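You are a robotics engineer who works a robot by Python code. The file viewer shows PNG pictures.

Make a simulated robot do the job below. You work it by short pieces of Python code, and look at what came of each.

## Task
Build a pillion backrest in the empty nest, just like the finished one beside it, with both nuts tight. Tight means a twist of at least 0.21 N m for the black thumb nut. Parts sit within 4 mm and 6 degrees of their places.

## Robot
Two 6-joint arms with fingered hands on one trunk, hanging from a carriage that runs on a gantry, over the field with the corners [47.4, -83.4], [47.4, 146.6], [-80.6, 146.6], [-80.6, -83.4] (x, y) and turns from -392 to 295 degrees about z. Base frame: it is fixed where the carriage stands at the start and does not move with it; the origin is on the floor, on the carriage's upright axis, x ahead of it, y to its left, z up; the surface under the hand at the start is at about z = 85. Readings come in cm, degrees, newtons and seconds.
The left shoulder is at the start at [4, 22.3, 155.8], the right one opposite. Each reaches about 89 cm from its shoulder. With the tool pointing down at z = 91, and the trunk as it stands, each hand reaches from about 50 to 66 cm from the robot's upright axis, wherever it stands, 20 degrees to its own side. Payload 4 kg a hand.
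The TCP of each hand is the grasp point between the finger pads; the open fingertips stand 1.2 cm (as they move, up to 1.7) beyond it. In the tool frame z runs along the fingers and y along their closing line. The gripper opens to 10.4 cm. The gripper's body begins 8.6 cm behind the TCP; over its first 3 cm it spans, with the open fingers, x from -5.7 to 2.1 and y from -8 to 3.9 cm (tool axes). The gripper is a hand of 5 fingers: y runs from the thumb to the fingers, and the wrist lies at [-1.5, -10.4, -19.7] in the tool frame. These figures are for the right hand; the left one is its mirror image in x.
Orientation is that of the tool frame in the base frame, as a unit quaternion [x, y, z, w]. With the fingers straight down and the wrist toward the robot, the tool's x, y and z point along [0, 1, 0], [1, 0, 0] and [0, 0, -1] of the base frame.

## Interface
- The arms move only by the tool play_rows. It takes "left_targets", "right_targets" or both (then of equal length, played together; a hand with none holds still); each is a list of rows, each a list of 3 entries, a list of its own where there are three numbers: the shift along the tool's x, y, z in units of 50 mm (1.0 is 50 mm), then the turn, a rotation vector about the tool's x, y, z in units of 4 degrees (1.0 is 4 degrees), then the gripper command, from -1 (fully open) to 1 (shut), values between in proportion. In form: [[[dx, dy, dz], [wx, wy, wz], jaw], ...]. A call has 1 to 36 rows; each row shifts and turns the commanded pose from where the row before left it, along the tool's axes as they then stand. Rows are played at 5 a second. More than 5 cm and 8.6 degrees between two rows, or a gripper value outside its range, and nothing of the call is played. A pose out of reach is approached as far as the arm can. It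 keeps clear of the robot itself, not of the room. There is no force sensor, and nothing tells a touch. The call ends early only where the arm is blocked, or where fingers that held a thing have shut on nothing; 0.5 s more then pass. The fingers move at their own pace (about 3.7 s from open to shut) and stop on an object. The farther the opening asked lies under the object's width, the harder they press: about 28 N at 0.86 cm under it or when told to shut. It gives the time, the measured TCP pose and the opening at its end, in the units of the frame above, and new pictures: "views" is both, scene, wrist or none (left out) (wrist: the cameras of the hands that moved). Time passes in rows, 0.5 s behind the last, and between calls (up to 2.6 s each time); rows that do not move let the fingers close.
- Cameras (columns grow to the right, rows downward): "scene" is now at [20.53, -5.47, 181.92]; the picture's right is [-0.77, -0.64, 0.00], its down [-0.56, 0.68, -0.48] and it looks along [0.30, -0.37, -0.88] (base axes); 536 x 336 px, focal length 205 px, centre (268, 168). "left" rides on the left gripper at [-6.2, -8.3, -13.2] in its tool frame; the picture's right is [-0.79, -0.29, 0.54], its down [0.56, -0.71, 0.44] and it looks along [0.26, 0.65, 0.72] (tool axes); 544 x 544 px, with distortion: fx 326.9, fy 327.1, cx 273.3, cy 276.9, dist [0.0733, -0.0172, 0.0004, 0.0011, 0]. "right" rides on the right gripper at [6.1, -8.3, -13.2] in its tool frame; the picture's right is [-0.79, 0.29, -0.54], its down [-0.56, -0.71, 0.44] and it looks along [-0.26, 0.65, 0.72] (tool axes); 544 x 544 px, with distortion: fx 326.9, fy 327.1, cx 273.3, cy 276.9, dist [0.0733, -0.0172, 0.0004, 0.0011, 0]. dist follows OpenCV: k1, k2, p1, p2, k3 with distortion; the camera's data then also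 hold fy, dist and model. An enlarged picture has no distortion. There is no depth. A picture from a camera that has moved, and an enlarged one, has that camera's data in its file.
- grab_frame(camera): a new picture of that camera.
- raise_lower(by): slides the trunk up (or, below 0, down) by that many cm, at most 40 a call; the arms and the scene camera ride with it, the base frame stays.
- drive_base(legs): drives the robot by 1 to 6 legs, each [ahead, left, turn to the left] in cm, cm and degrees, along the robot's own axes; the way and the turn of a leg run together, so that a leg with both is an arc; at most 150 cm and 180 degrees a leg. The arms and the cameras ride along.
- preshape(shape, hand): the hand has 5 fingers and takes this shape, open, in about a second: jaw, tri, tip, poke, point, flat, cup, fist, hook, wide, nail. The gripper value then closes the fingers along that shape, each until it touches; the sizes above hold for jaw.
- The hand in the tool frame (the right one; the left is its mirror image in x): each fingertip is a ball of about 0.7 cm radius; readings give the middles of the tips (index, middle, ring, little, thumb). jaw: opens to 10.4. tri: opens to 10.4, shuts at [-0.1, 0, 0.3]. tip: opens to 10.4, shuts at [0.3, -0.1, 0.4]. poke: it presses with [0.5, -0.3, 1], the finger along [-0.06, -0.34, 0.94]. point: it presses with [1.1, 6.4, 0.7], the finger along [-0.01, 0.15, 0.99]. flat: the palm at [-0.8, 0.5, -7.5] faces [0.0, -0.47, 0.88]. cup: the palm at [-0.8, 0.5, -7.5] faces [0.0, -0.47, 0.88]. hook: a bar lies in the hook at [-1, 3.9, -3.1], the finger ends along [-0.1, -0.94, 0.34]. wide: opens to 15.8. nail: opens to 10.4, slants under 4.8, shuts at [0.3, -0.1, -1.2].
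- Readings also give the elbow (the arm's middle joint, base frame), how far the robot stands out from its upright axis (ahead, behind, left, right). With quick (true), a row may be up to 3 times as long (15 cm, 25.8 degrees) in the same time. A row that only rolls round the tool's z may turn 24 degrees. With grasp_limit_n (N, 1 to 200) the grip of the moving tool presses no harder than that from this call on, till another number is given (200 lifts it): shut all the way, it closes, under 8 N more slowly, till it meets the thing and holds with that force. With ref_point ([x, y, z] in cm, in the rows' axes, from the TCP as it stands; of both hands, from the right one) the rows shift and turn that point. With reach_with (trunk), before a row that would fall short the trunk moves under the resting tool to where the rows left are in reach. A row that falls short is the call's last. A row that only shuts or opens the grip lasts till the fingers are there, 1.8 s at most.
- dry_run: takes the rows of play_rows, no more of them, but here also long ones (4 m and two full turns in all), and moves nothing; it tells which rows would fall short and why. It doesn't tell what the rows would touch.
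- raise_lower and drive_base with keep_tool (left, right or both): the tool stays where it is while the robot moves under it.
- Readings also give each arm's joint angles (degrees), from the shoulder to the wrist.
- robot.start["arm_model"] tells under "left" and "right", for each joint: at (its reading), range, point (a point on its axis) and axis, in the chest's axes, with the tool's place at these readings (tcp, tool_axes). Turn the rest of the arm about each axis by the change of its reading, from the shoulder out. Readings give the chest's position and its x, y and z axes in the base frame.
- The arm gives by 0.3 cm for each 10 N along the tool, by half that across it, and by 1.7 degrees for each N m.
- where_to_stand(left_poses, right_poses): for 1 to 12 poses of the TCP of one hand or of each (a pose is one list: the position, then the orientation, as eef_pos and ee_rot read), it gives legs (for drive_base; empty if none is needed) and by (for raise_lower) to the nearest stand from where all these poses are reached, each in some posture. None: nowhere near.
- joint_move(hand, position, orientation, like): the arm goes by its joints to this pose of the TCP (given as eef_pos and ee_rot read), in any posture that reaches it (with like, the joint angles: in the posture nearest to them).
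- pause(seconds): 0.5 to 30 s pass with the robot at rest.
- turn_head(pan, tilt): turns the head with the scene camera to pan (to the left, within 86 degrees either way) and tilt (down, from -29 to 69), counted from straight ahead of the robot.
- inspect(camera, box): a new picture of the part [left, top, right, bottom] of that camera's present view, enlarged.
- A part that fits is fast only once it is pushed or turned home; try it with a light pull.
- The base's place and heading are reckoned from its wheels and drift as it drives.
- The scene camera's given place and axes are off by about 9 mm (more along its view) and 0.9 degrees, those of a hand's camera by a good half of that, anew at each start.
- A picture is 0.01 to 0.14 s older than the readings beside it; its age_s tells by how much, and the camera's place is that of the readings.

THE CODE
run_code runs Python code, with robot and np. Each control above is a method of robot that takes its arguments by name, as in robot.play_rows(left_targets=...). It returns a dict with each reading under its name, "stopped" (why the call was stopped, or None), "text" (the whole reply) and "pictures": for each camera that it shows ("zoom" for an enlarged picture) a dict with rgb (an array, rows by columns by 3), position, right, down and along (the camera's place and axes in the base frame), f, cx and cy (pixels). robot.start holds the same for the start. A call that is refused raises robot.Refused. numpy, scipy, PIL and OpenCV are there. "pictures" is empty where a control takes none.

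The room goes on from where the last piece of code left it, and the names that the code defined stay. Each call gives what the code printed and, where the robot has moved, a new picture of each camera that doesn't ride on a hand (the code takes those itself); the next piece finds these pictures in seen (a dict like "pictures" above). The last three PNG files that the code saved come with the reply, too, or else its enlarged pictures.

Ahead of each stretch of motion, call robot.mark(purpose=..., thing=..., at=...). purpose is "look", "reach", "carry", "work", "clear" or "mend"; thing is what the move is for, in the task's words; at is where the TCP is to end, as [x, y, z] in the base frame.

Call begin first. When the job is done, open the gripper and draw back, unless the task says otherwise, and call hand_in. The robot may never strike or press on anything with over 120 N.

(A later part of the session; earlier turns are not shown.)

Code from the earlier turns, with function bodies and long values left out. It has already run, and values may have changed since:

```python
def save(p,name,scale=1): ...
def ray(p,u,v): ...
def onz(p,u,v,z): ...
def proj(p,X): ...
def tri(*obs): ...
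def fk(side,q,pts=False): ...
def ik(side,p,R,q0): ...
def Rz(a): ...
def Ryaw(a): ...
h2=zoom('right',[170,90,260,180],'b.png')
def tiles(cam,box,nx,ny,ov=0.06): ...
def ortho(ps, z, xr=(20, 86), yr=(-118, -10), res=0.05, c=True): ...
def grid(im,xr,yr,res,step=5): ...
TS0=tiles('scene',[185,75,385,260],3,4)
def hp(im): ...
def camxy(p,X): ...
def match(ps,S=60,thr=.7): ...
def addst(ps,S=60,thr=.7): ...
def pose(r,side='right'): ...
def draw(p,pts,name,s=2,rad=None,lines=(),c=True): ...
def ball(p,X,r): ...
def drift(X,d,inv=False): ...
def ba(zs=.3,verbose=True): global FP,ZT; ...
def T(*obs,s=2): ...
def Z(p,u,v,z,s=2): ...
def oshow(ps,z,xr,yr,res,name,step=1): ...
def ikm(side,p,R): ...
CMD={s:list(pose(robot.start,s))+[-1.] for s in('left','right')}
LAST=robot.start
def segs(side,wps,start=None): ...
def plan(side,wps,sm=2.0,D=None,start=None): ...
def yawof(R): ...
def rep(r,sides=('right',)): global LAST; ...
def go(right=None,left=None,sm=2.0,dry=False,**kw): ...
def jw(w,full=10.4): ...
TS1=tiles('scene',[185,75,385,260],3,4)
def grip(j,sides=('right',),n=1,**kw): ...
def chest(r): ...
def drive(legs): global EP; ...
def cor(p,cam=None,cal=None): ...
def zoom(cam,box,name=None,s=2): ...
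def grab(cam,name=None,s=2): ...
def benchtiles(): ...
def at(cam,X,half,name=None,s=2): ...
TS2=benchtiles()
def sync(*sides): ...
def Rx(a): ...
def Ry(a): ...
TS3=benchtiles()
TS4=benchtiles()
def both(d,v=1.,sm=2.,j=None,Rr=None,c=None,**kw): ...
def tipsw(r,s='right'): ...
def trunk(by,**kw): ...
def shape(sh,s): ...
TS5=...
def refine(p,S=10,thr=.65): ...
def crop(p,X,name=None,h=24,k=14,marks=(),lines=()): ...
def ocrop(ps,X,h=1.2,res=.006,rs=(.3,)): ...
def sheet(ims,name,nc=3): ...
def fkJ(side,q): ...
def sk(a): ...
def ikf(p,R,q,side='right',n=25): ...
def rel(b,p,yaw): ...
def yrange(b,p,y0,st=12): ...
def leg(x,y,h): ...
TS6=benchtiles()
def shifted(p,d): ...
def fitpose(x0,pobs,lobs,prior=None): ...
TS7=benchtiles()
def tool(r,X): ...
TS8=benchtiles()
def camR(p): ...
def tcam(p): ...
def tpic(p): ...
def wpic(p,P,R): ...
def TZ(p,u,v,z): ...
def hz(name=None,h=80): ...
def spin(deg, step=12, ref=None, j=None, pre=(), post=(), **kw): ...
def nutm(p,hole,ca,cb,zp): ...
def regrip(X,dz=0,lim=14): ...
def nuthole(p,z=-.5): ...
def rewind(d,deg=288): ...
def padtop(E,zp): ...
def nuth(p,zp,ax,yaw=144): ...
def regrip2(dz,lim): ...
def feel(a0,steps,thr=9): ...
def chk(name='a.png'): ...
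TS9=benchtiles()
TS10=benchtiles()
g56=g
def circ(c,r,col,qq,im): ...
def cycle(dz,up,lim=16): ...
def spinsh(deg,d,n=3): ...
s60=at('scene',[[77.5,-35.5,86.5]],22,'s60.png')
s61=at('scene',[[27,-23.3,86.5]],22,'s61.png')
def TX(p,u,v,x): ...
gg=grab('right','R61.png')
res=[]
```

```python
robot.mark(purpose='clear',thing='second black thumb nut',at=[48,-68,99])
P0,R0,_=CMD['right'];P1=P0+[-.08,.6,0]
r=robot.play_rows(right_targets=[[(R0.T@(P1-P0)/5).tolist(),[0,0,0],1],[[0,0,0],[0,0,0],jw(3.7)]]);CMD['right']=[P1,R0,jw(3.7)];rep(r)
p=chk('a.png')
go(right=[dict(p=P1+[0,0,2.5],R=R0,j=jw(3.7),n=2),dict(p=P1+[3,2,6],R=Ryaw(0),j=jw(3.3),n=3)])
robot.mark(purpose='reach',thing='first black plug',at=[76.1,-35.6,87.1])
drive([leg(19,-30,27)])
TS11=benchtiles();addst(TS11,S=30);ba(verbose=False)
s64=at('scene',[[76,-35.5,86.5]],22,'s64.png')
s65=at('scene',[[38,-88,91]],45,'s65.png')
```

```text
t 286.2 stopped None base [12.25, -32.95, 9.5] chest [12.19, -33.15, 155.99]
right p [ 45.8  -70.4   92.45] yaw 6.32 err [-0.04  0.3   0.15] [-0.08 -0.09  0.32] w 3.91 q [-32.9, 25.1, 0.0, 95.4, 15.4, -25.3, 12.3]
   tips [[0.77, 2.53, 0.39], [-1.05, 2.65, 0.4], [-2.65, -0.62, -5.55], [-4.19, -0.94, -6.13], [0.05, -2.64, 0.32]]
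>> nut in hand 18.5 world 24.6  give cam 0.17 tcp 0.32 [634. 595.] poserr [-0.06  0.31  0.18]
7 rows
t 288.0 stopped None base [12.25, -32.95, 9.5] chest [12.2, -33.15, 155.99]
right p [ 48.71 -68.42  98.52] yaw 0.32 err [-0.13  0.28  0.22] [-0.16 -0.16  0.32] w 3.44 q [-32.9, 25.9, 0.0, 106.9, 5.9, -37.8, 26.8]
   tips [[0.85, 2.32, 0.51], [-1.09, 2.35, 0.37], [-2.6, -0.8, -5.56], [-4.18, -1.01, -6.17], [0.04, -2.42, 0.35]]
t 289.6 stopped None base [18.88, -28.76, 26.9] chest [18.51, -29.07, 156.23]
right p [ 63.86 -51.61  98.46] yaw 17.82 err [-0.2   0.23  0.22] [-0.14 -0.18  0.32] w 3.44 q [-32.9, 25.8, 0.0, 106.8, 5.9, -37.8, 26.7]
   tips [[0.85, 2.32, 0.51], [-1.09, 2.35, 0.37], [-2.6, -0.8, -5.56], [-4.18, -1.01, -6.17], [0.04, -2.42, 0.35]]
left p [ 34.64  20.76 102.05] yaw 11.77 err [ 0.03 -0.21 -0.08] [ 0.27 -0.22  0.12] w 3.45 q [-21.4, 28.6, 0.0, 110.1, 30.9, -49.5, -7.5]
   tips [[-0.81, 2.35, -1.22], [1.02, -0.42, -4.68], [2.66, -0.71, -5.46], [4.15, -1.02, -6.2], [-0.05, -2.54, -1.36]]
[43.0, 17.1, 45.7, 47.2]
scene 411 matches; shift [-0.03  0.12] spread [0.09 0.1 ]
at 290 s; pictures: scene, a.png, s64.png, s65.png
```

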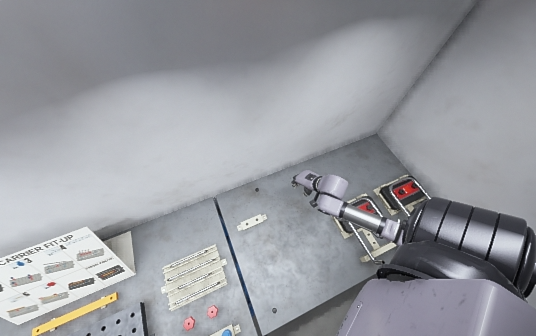

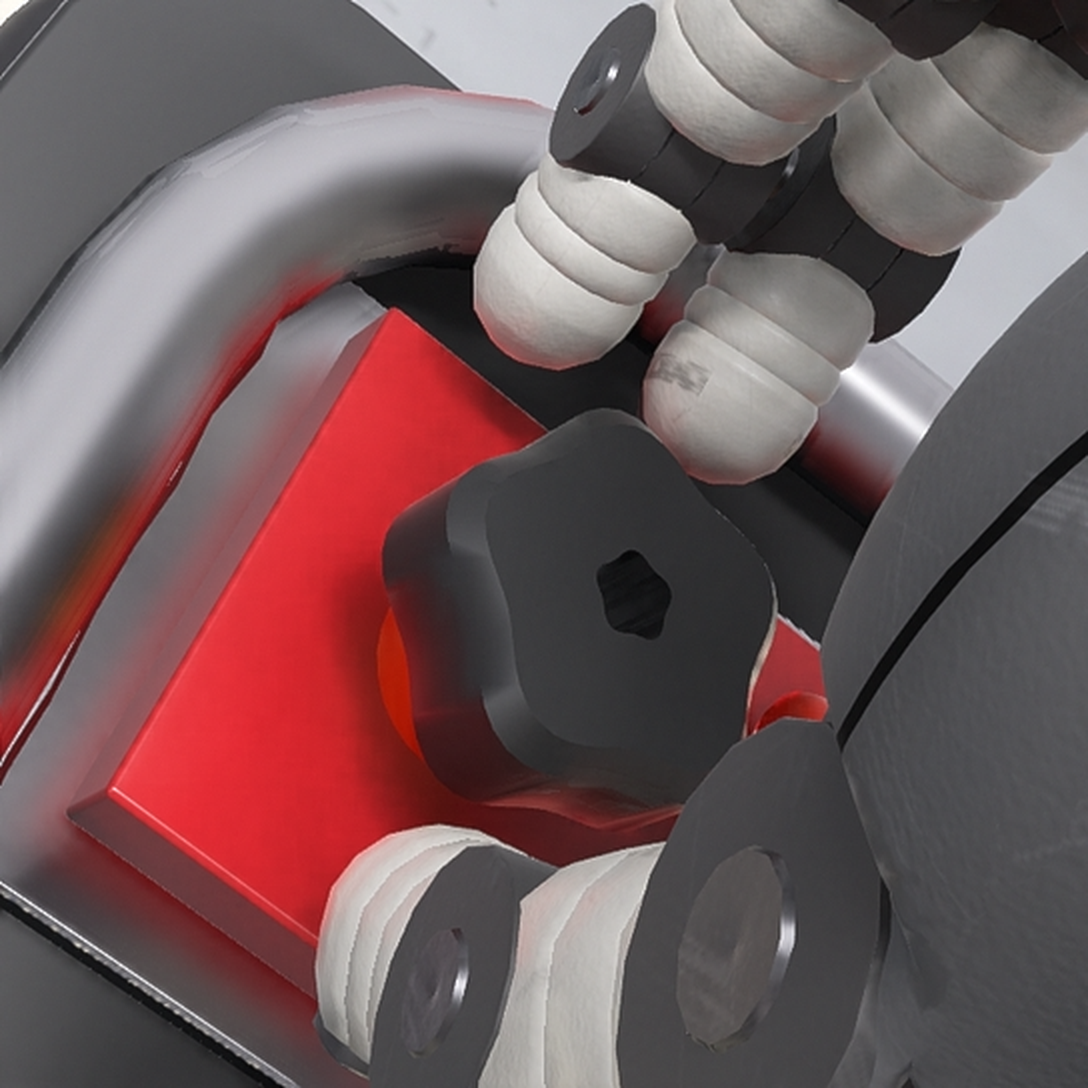

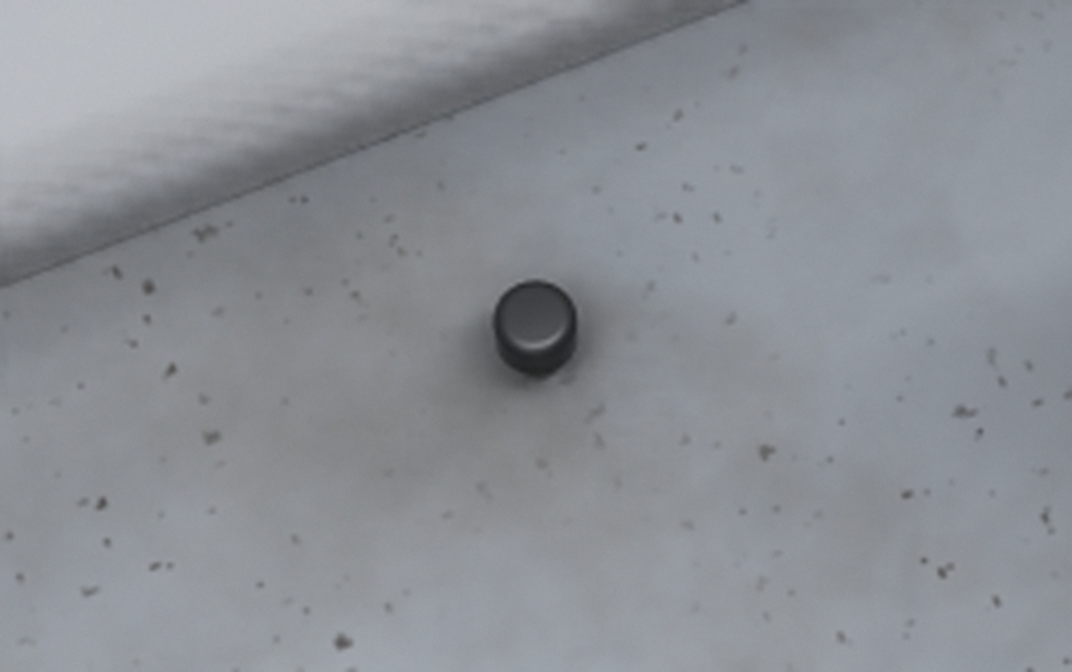

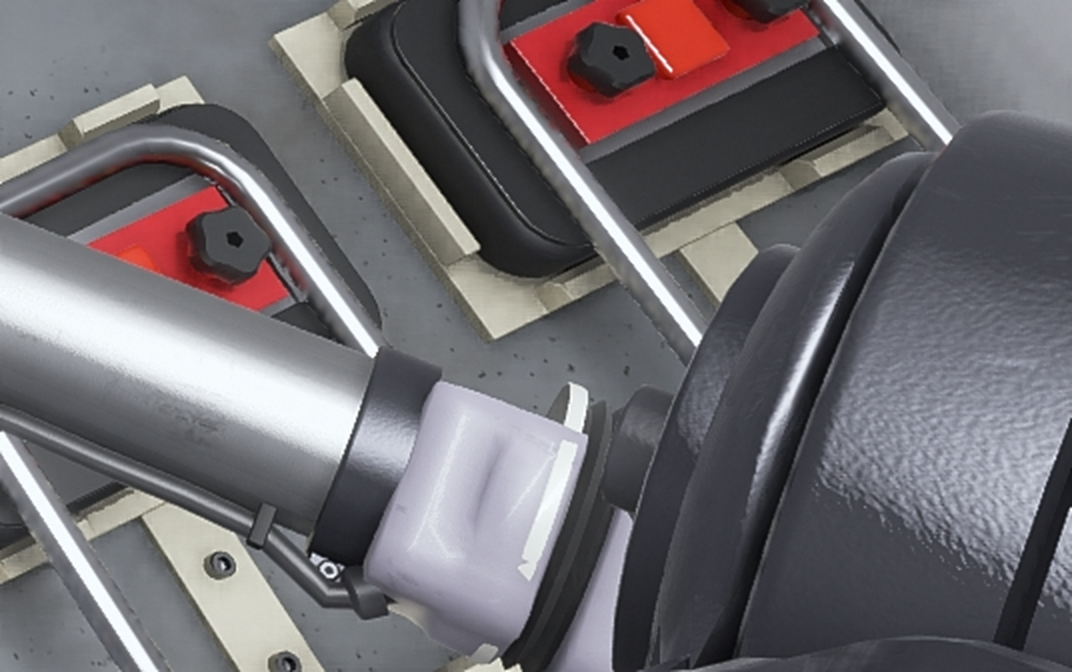

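```python
P1_=Z(s64,534.5,313,87.3);print(P1_,Z(s64,450,115,85.21))
h10=at('right',[[76,-35.5,86.3]],45,'h10.png')
P0,R0,_=CMD['right']
go(right=[dict(p=np.r_[P1_[:2]+[-.3,0],90.5],R=Ryaw(-5),j=jw(3.2)),dict(p=np.r_[P1_[:2],87],R=Ryaw(-5),j=jw(3.2))],dry=True)
```

```text
[ 76.17 -35.56  87.3 ] [ 81.94 -35.88  85.21]
9 rows: every row is in reach
right fingertips at the last pose, as now bent (base frame): [[78.3, -34.8, 86.9], [78.2, -36.6, 86.9], [74.8, -37.9, 92.9], [74.5, -39.5, 93.5], [73.5, -35.2, 87.0]]
at 290 s; pictures: scene, h10.png
```

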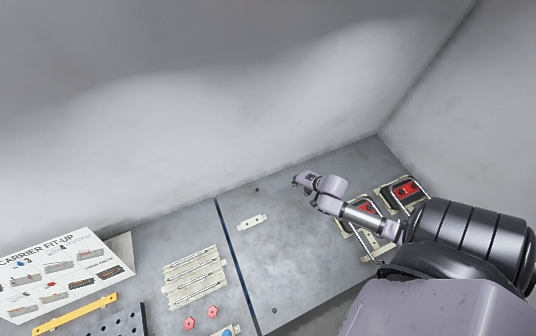

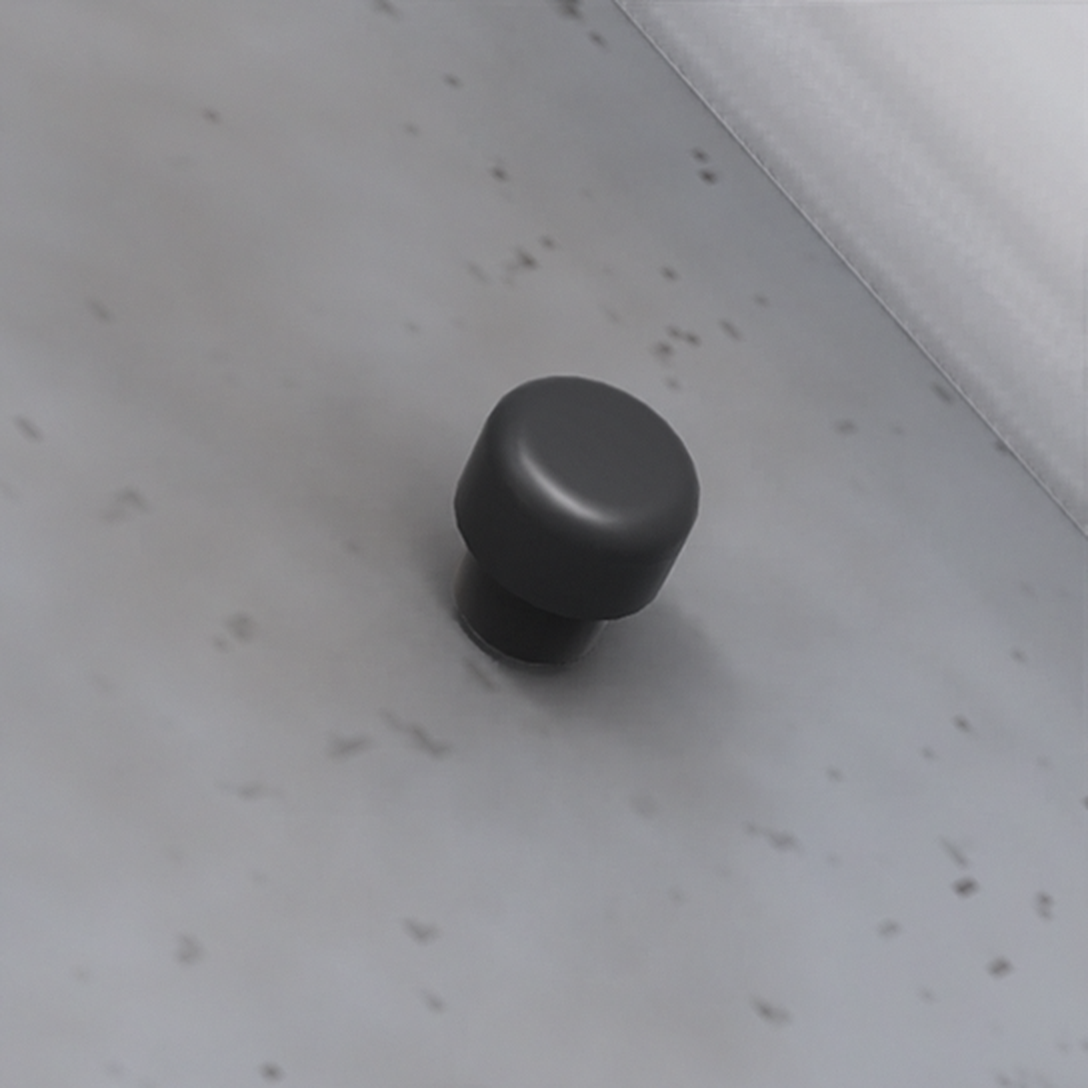

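```python
from scipy.optimize import least_squares
from scipy.spatial import ConvexHull
def ring(c,ax,r,h,n=90):
    ax=np.array(ax,float);ax/=np.linalg.norm(ax);u=np.cross(ax,[1,0,0]);u/=np.linalg.norm(u);v=np.cross(ax,u);t=np.linspace(0,2*np.pi,n,endpoint=False)
    return np.array(c)+h*ax+r*(np.outer(np.cos(t),u)+np.outer(np.sin(t),v))
def hull(qq,rings):
    uv=proj(qq,np.vstack(rings))*2+.5;return uv[ConvexHull(uv).vertices]
def sdist(H,pts):
    e=np.roll(H,-1,0)-H;n=np.c_[e[:,1],-e[:,0]];n/=np.linalg.norm(n,axis=1)[:,None]
    return ((np.array(pts,float)[:,None]-H[None])*n[None]).sum(2).max(1)
def caprings(c,ax,rc,hb,ht,f):
    return [ring(c,ax,rc,hb)]+[ring(c,ax,rc-f+f*np.cos(a),ht-f+f*np.sin(a)) for a in np.linspace(0,np.pi/2,5)]
qq=cor(h10)
cap=[(454,500),(460,535),(490,578),(540,609),(600,620),(645,607),(675,558),(699,495),(690,455),(650,407),(600,382),(555,377),(515,387),(492,413),(472,457)]
stem=[(455,595),(462,567),(470,630),(500,653),(540,665),(580,655),(603,627)]
def res(x):
    c=[x[0],x[1],85.21]
    return np.r_[sdist(hull(qq,caprings(c,[0,0,1],x[2],x[3],x[4],x[5])),cap),sdist(hull(qq,[ring(c,[0,0,1],x[6],0),ring(c,[0,0,1],x[6],x[3])]),stem)]
s_=least_squares(res,[76.1,-35.6,.9,1,2.1,.3,.6]);print(s_.x,np.abs(s_.fun).max())
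print(Z(h10,850,268,85.21),Z(h10,620,5,85.21))
```

```text
[ 76.31 -35.45   0.87   0.97   2.07   0.25   0.59] 2.5731635003275812
[ 82.08 -33.63  85.21] [ 82.1  -30.37  85.21]
at 290 s; pictures: none, as the robot has not moved
```

```python
CMD['right'][0]=CMD['right'][0]+[-.18,.25,.2]
PT=np.array([-.13,.05,0]);R1=Ryaw(-5)
tgt=np.r_[76.2,-35.52,89.3]-R1@PT
go(right=[dict(p=tgt+[-1.5,-1.5,2],R=Ryaw(-2),j=jw(3.2)),dict(p=tgt,R=R1,j=jw(3.2),n=3)])
q62=hz('R62.png');print(tcam(q62))
s=at('scene',[[78,-35.5,90]],22,'s66.png')
```

```text
10 rows
t 292.5 stopped None base [18.9, -28.74, 26.9] chest [18.52, -29.06, 156.23]
right p [ 75.91 -35.42  89.4 ] yaw -4.46 err [-0.25 -0.03  0.1 ] [-0.08 -0.08  0.54] w 3.39 q [6.1, 0.0, 0.0, 58.2, -32.6, -36.0, 53.4]
   tips [[0.84, 2.26, 0.46], [-0.91, 2.33, 0.37], [-2.64, -0.78, -5.55], [-4.18, -1.01, -6.17], [0.02, -2.52, 0.25]]
[ 76.04 -35.45  89.44]
at 293 s; pictures: scene, R62.png, s66.png
```

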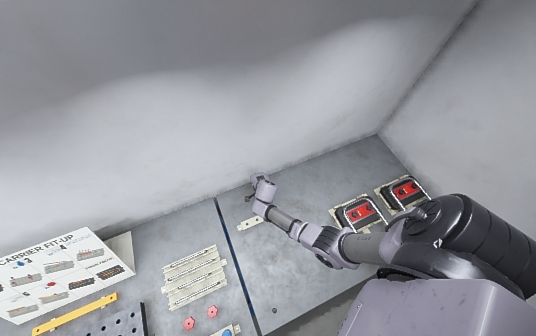

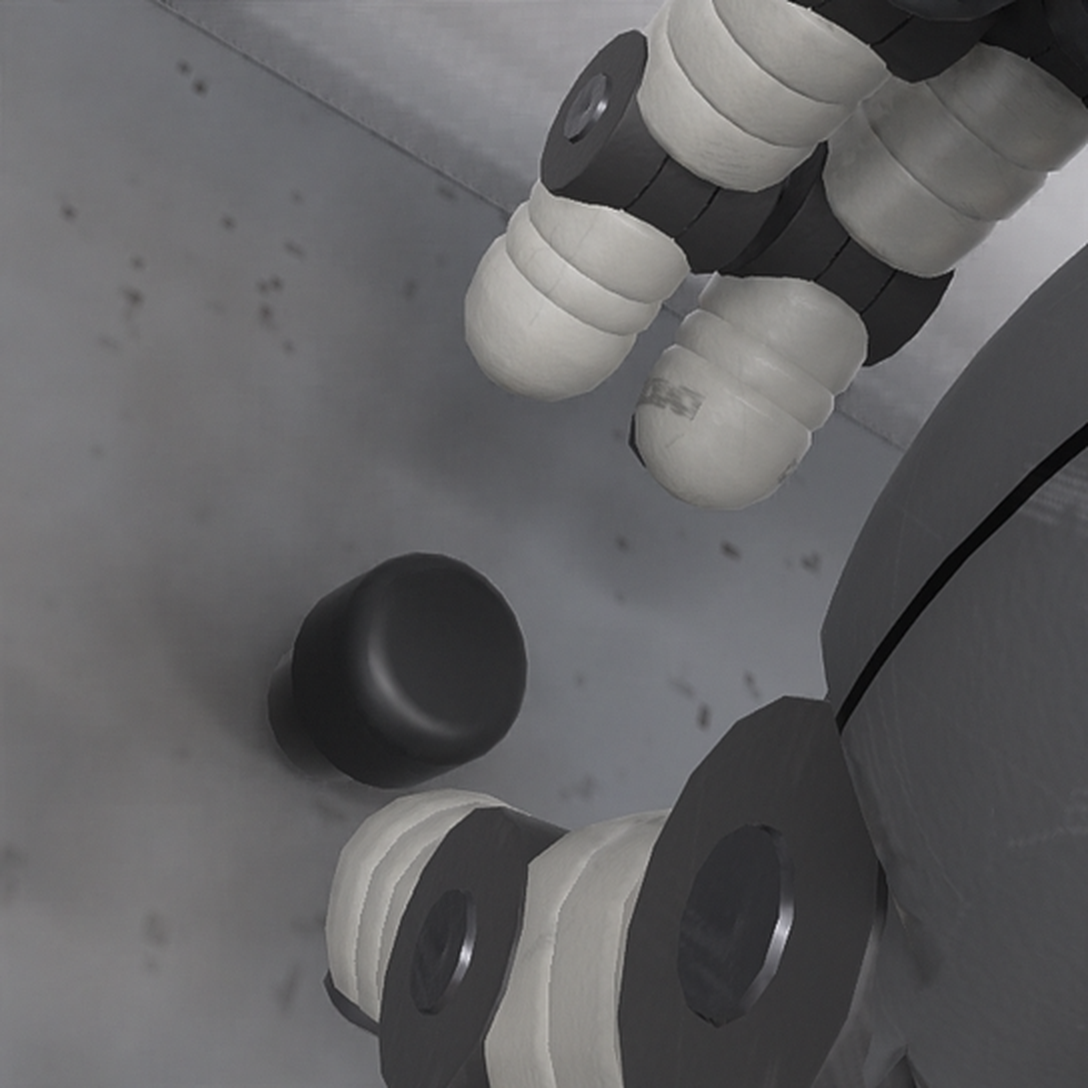

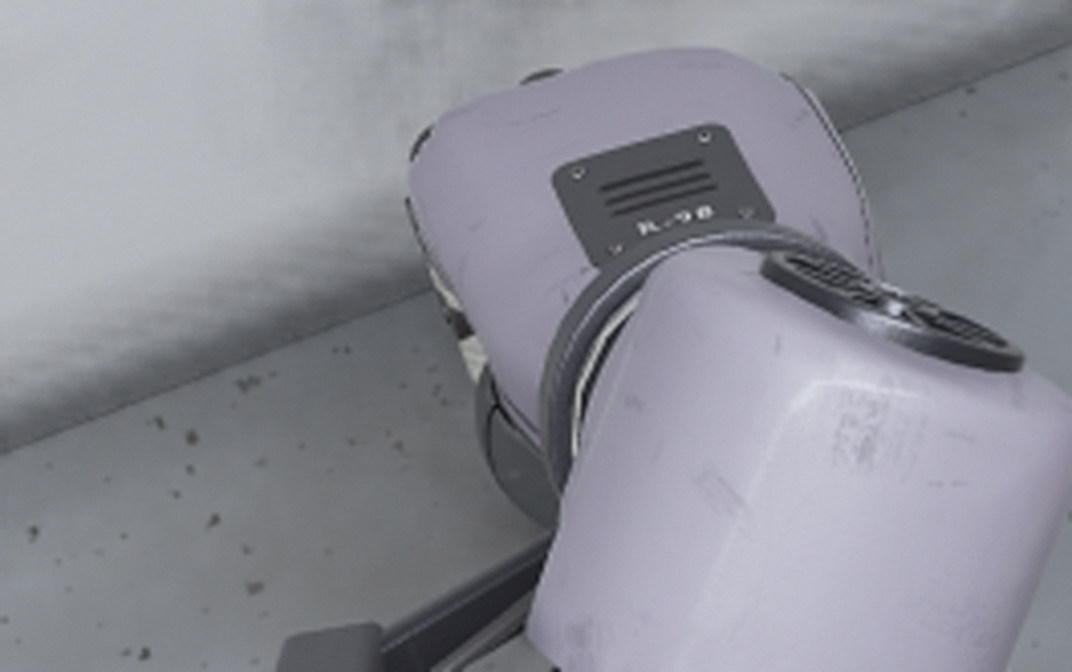

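```python
PD=dict(rc=.875,hb=.98,ht=2.08,f=.25,rs=.595)
def plugfit(p,cap,stem=(),x0=(0,0,3),zfix=None,tilt=False,name=None):
    qq=cor(tpic(p))
    def mk(x):
        ax=np.array([x[3],x[4],-1.]);ax/=np.linalg.norm(ax);return np.array(x[:3]),ax
    def res(x):
        c,ax=mk(x);o=[sdist(hull(qq,caprings(c,ax,PD['rc'],PD['hb'],PD['ht'],PD['f'])),cap)]
        if len(stem): o.append(sdist(hull(qq,[ring(c,ax,PD['rs'],0),ring(c,ax,PD['rs'],PD['hb'])]),stem))
        o.append(np.array(x[3:])*(5 if tilt else 1e4))
        if zfix is not None:o.append([(x[2]-zfix)*300])
        return np.concatenate(o)
    s_=least_squares(res,list(x0)+[0,0]);c,ax=mk(s_.x);print('foot',c,'top',c+ax*PD['ht'],'tilt',np.degrees(s_.x[3:]),'maxres %.1f'%np.abs(s_.fun).max())
    return c,ax
cap=[(292,665),(298,632),(325,597),(390,557),(430,552),(470,565),(510,607),(527,665),(515,715),(490,750),(410,785),(370,785),(330,762),(303,720)]
stem=[(268,700),(273,672),(278,742)]
plugfit(q62,cap,stem,(0,0,4.2));plugfit(q62,cap,stem,(0,0,4.2),zfix=4.2);plugfit(q62,cap,stem,(0,0,4.2),tilt=True)
s67=at('scene',[[37,-74.3,92]],36,'s67.png');s68=at('scene',[[37,-101.3,92]],36,'s68.png')
e1=at('scene',[[25.7,-66.9,96.8]],14);e2=at('scene',[[25.7,-81.9,96.8]],14)
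```

```text
foot [-0.22  0.36  4.27] top [-0.22  0.36  2.19] tilt [-0. -0.] maxres 1.9
foot [-0.2   0.32  4.2 ] top [-0.2   0.32  2.12] tilt [ 0. -0.] maxres 2.5
foot [-0.22  0.36  4.27] top [-0.23  0.36  2.19] tilt [-0.17 -0.17] maxres 2.0
at 293 s; pictures: s67.png, s68.png
```

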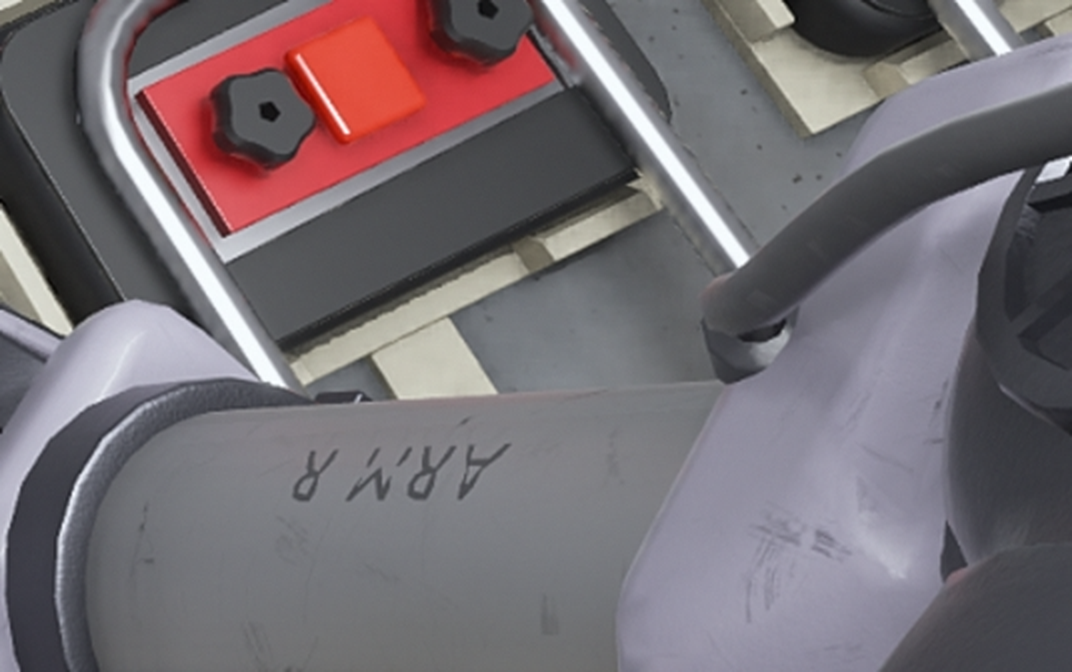

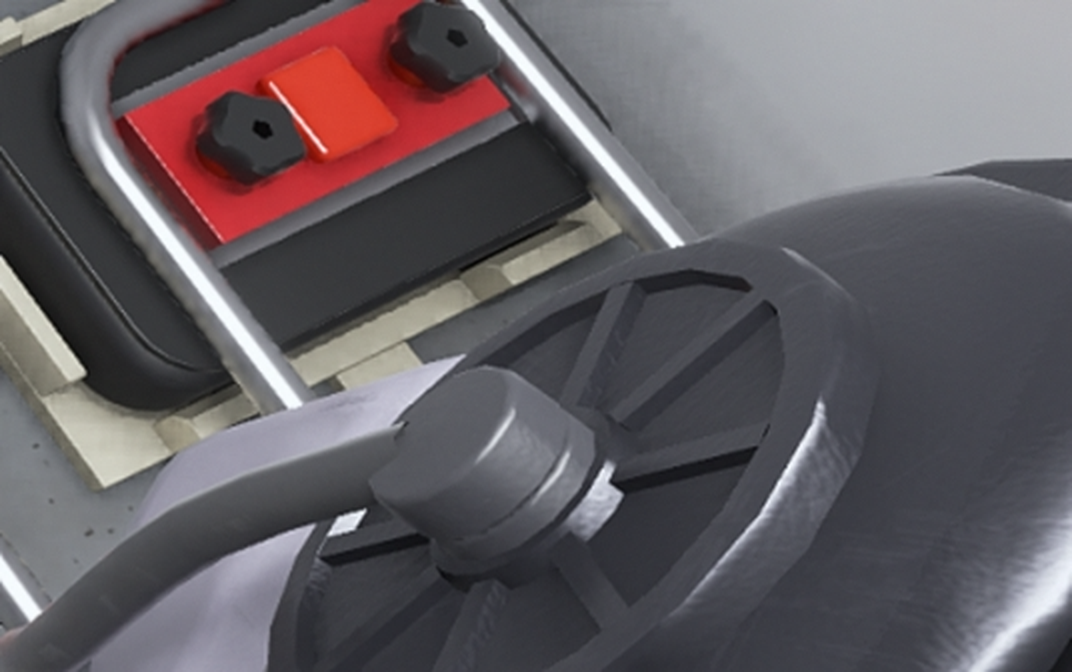

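```python
P0,R0,_=CMD['right']
go(right=[dict(p=P0+R0@[-.1,.33,1.0],R=R0,j=jw(3.2),n=1.5),dict(p=P0+R0@[-.1,.33,2.48],R=R0,j=jw(2.7),n=2.5)],sm=1)
q63=hz('R63.png');print(tcam(q63))
```

```text
5 rows
t 294.0 stopped None base [18.9, -28.74, 26.9] chest [18.53, -29.06, 156.23]
right p [ 76.45 -35.68  86.9 ] yaw -4.46 err [-0.03 -0.17  0.08] [-0.08 -0.08  0.54] w 2.64 q [9.3, 0.8, 0.0, 48.0, -37.5, -30.0, 60.0]
   tips [[0.73, 2.06, 0.39], [-1.02, 1.96, 0.4], [-2.62, -0.69, -5.54], [-4.29, -1.01, -6.14], [0.06, -2.13, 0.26]]
[ 76.47 -35.64  86.96]
at 294 s; pictures: scene, R63.png
```

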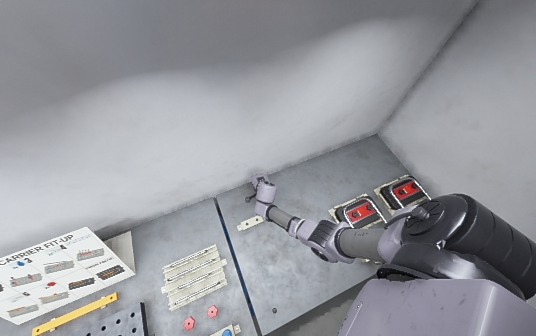

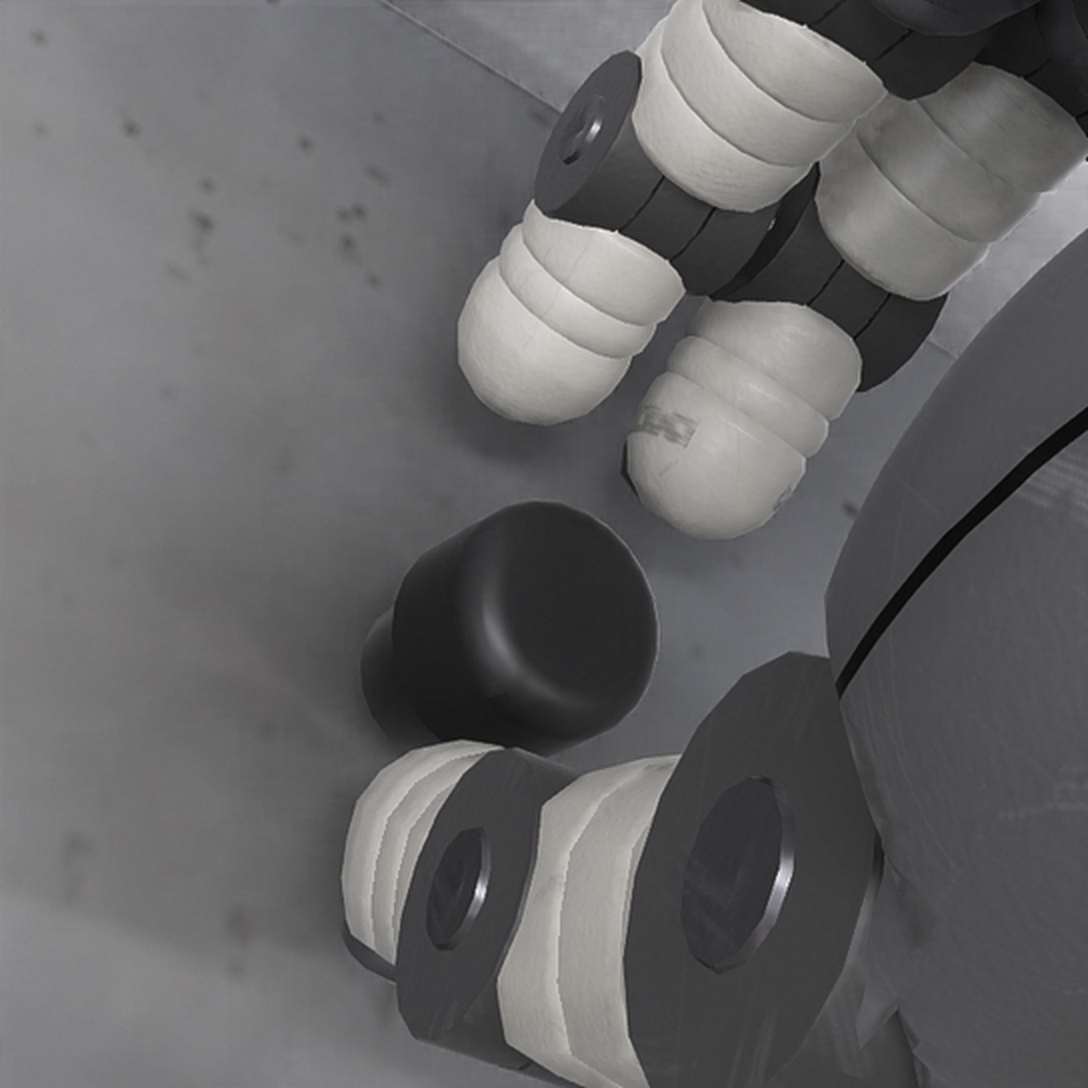

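```python
cap=[(392,625),(398,585),(425,550),(505,508),(545,501),(590,514),(638,560),(659,625),(648,685),(620,718),(570,747),(430,725),(402,680)]
stem=[(361,668),(368,632),(373,714)]
c,ax=plugfit(q63,cap,stem,(0,0,1.8))
if np.hypot(c[0]+.1,c[1])<.25:
    r=grip(1,grasp_limit_n=14);q64=hz('R64.png')
```

```text
foot [ 0.02 -0.17  1.83] top [ 0.02 -0.17 -0.25] tilt [-0. -0.] maxres 2.9
t 295.5 stopped None base [18.9, -28.74, 26.9] chest [18.52, -29.06, 156.23]
right p [ 76.43 -35.7   86.89] yaw -4.46 err [-0.05 -0.19  0.07] [-0.08 -0.08  0.54] w 0.86 q [9.3, 0.8, 0.0, 48.1, -37.4, -30.0, 59.9]
   tips [[0.74, 1.38, 0.4], [-0.98, 1.03, 0.43], [-2.65, -0.74, -5.98], [-4.2, -1.02, -6.55], [-0.05, -1.16, 0.33]]
at 295 s; pictures: scene, R64.png
```

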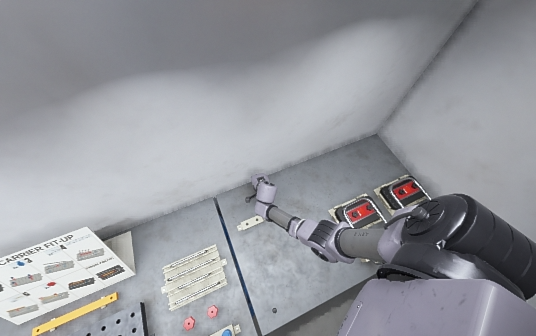

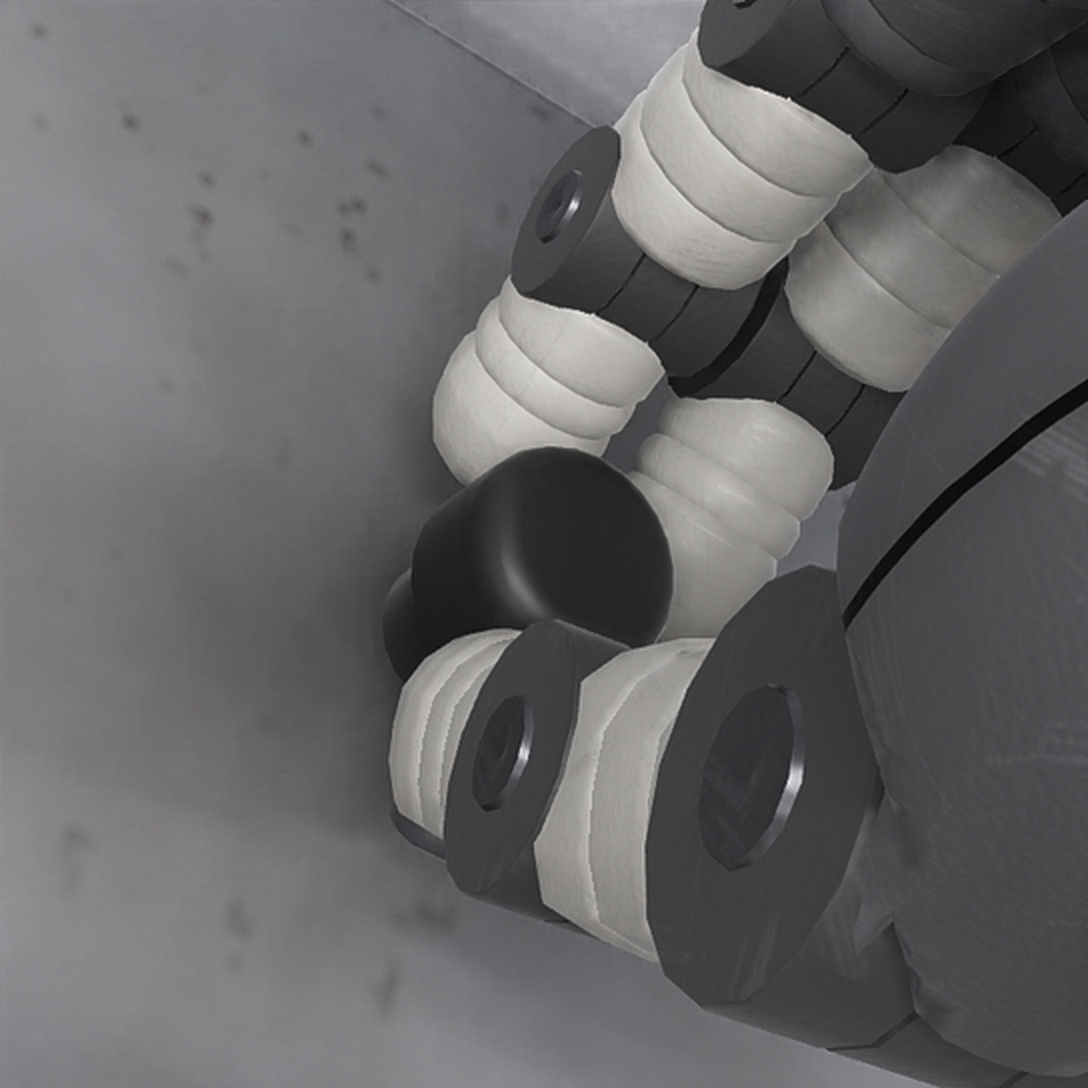

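```python
robot.mark(purpose='carry',thing='first black plug',at=[25.7,-81.9,97.6])
P0,R0,_=CMD['right']
go(right=[dict(p=P0+[-.1,0,2],R=R0,j=1,n=2.5),dict(p=np.array([70,-46,102.5]),R=Ryaw(-10),j=1)])
q65=hz('R65.png')
for uv in[(535,305),(660,360),(585,85),(740,392),(345,48)]: print(uv,Z(g56,*uv,0))
for b in[(-15,-17,20),(-17,-17,20),(-12,-15,18),(-17,-20,20)]:
  b=b+(156.2,)
  print(b,[ (yaw,np.round(ikf(*rel(b,[27,-23,87],yaw),[0,20,0,70,10,-45,0],n=60)[0]).tolist()) for yaw in(30,60)])
  for y in(-66.9,-81.9):
    for yaw in(-60,-30,0):
        q,m,el=ikf(*rel(b,[25.7,y,97.3],yaw),[0,30,0,80,10,-45,0],n=60);print('   ',y,yaw,np.round(q),round(m))
```

```text
10 rows
t 298.0 stopped None base [18.9, -28.74, 26.9] chest [18.53, -29.06, 156.23]
right p [ 70.04 -46.07 102.79] yaw -9.57 err [ 0.04 -0.07  0.29] [-0.16  0.01  0.43] w 0.69 q [-15.8, 11.2, 0.0, 105.7, -15.2, -62.0, 46.1]
   tips [[0.63, 1.25, 0.4], [-0.98, 1.03, 0.43], [-2.71, -0.37, -6.59], [-4.28, -0.71, -6.99], [-0.05, -1.16, 0.33]]
(535, 305) [-101.4    11.19    0.  ]
(660, 360) [-99.11  60.05   0.  ]
(585, 85) [-249.9    59.26   -0.  ]
(740, 392) [-98.62  98.84   0.  ]
(345, 48) [-177.37  -42.83    0.  ]
Traceback (most recent call last):
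  File "code118", line 8, in <module>
    print(b,[ (yaw,np.round(ikf(*rel(b,[27,-23,87],yaw),[0,20,0,70,10,-45,0],n=60)[0]).tolist()) for yaw in(30,60)])
                            ~~~^^^^^^^^^^^^^^^^^^^^^^^^^^^^^^^^^^^^^^^^^^^^^^^^^^^
  File "code45", line 16, in ikf
    pp,RR_,J,Pp=fkJ(side,q);E=R@RR_.T;w=np.array([E[2,1]-E[1,2],E[0,2]-E[2,0],E[1,0]-E[0,1]])/2
                ~~~^^^^^^^^
  File "code45", line 5, in fkJ
    a=AX[side][i];p=PT[side][i];A.append(R@a);Pp.append(R@p+t);th=np.radians(q[i]-m['at'][i]);K=KK[side][i]
                    ~~^^^^^^
IndexError: only integers, slices (`:`), ellipsis (`...`), numpy.newaxis (`None`) and integer or boolean arrays are valid indices
at 298 s; pictures: scene, R65.png
```

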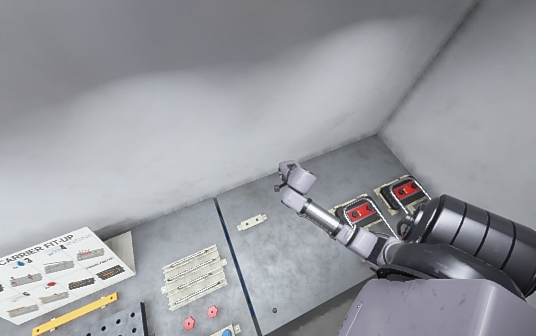

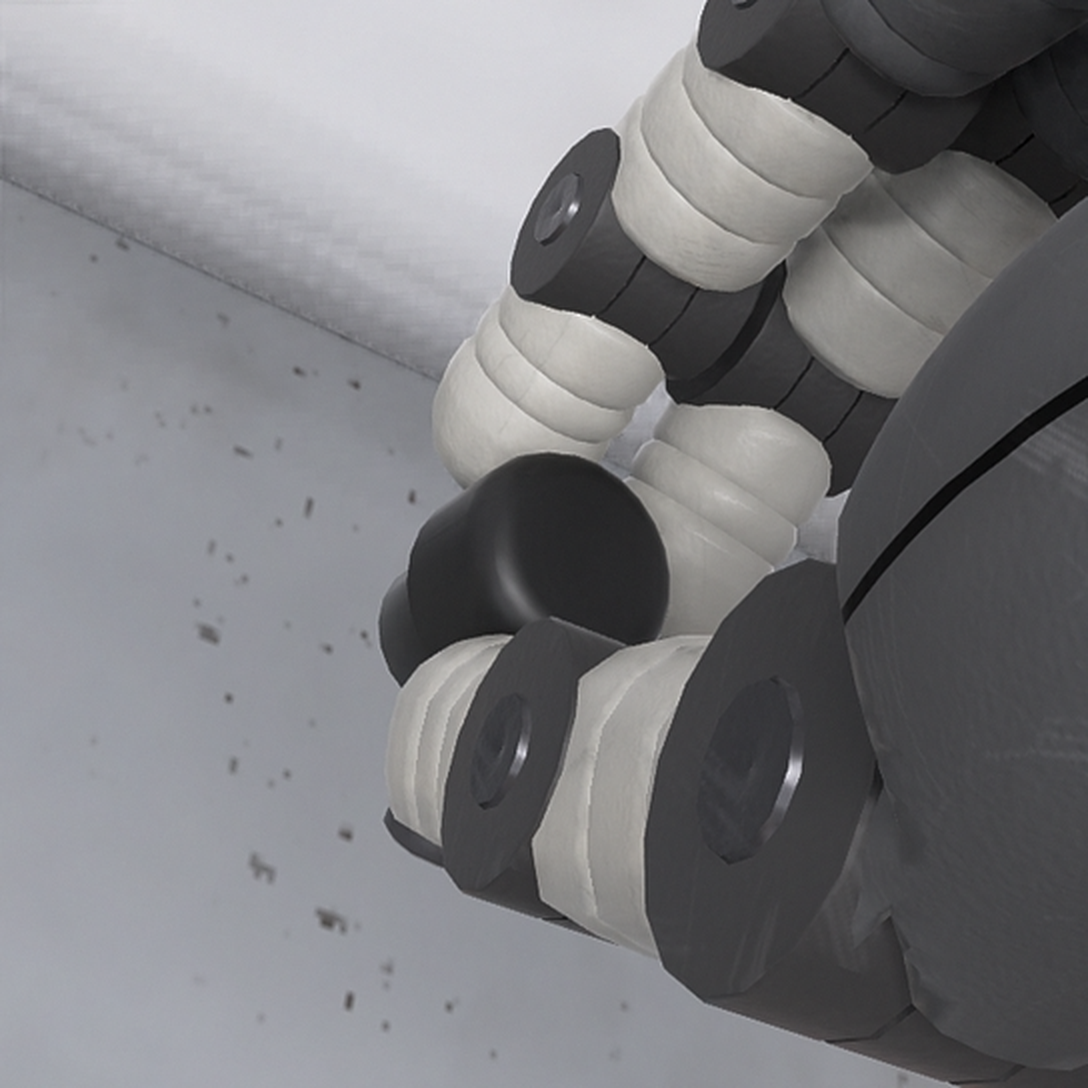

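```python
PLT=PT
PT={s:np.array(robot.start['arm_model'][s]['point'],float) for s in('left','right')}
print(fkJ('right',np.array(LAST['right_joint angles']))[0],rel((18.53,-29.06,26.9,156.23),pose(LAST)[0],0)[0])
for b in[(-15,-17,20),(-17,-17,20),(-12,-15,18),(-17,-20,20)]:
  b=b+(156.2,)
  print(b,[ (yaw,np.round(ikf(*rel(b,[27,-23,87],yaw),[0,20,0,70,10,-45,0],n=60)[0]).tolist()) for yaw in(30,60)])
  for y in(-66.9,-81.9):
    for yaw in(-60,-30,0):
        q,m,el=ikf(*rel(b,[25.7,y,97.3],yaw),[0,30,0,80,10,-45,0],n=60);print('   ',y,yaw,np.round(q),round(m))
cap=[(407,580),(412,538),(440,507),(520,457),(555,452),(600,464),(648,512),(669,580),(660,630),(415,630)]
stem=[(378,625),(384,595),(390,672)]
c,ax=plugfit(q65,cap,stem,(0,0,1.8),tilt=True)
```

```text
[ 38.18 -38.65 -53.44] [ 38.24 -38.47 -53.44]
(-15, -17, 20, 156.2) [(30, [-11.0, -7.0, 0.0, 79.0, 3.0, -32.0, -15.0]), (60, [-7.0, 0.0, 0.0, 80.0, 32.0, -48.0, -56.0])]
    -66.9 -60 [-35.  40.   0.  90.  -5. -57. 106.] 31
    -66.9 -30 [-44.  46.   0.  87. -11. -31.  95.] 22
    -66.9 0 [-46.  50.   0.  78. -15.  -3.  80.] -99
    -81.9 -60 [-36.  51.   0.  68.   8. -34. 103.] 30
    -81.9 -30 [-39.  52.   0.  60.   6.  -7.  83.] 27
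    -81.9 0 [-31.  62.   0.  49. 142. -23. -72.] 22
(-17, -17, 20, 156.2) [(30, [-9.0, -6.0, 0.0, 77.0, 4.0, -32.0, -15.0]), (60, [-4.0, 1.0, 0.0, 77.0, 33.0, -48.0, -57.0])]
    -66.9 -60 [-31.  40.   0.  88.  -4. -58. 103.] 35
    -66.9 -30 [-40.  45.   0.  86.  -7. -32.  90.] 26
    -66.9 0 [-43.  50.   0.  81.  10.  -8.  55.] 23
    -81.9 -60 [-31.  50.   0.  65.  10. -35.  98.] 35
    -81.9 -30 [-35.  52.   0.  60.  19. -10.  68.] 31
    -81.9 0 [-26.  61.   0.  47. 133. -25. -66.] 31
(-12, -15, 18, 156.2) [(30, [-16.0, -7.0, 0.0, 83.0, 5.0, -32.0, -20.0]), (60, [-11.0, 0.0, 0.0, 84.0, 33.0, -49.0, -59.0])]
    -66.9 -60 [-39.  42.   0.  91.  -5. -54. 108.] 27
    -66.9 -30 [-47.  47.   0.  86. -15. -27. 100.] 19
    -66.9 0 [-48.  50.   0.  75. -23.   2.  88.] -99
    -81.9 -60 [-38.  51.   0.  67.   8. -31. 103.] 28
    -81.9 -30 [-40.  52.   0.  58.   7.  -3.  81.] 26
    -81.9 0 [-30.  61.   0.  45. 144. -28. -77.] 20
(-17, -20, 20, 156.2) [(30, [-7.0, -9.0, 0.0, 74.0, -1.0, -31.0, -13.0]), (60, [-3.0, -2.0, 0.0, 76.0, 29.0, -47.0, -56.0])]
    -66.9 -60 [-30.  36.   0.  91.  -7. -62. 102.] 36
    -66.9 -30 [-38.  42.   0.  89.  -8. -36.  87.] 28
    -66.9 0 [-42.  48.   0.  85.   5. -13.  58.] 24
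    -81.9 -60 [-33.  49.   0.  71.   7. -40. 101.] 33
    -81.9 -30 [-38.  51.   0.  65.   5. -13.  83.] 28
    -81.9 0 [-34.  62.   0.  60. 127. -15. -54.] 32
foot [0.03 0.2  1.78] top [ 0.09  0.21 -0.3 ] tilt [1.65 0.27] maxres 2.8
at 298 s; pictures: none, as the robot has not moved
```

```python
drive([leg(-15,-18,18)])
TS12=benchtiles();addst(TS12,S=30);ba(verbose=False)
s70=at('scene',[[25.7,-81.9,95]],16,'s70.png');s71=at('scene',[[25.7,-66.9,95]],16,'s71.png');s72=at('scene',[[25.7,-93.9,95]],16,'s72.png')
```

```text
t 300.4 stopped None base [-14.21, -15.47, 18.4] chest [-14.25, -15.64, 156.19]
right p [ 34.07 -40.5  102.5 ] yaw -18.55 err [ 0.03 -0.08  0.29] [-0.25 -0.04  0.43] w 0.67 q [-15.8, 11.2, 0.0, 105.6, -15.2, -62.0, 46.1]
   tips [[0.63, 1.25, 0.4], [-0.98, 1.03, 0.43], [-2.71, -0.37, -6.59], [-4.28, -0.71, -6.99], [-0.05, -1.16, 0.33]]
left p [  9.54  30.91 102.09] yaw 3.00 err [ 0.   -0.18 -0.08] [ 0.09 -0.24  0.12] w 3.45 q [-21.4, 28.6, 0.0, 110.1, 30.9, -49.5, -7.5]
   tips [[-0.81, 2.35, -1.22], [1.02, -0.42, -4.68], [2.66, -0.71, -5.46], [4.15, -1.02, -6.2], [-0.05, -2.54, -1.36]]
[43.0, 10.3, 45.7, 45.0]
scene 482 matches; shift [-0.16  0.06] spread [0.05 0.08]
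at 300 s; pictures: scene, s70.png, s71.png, s72.png
```

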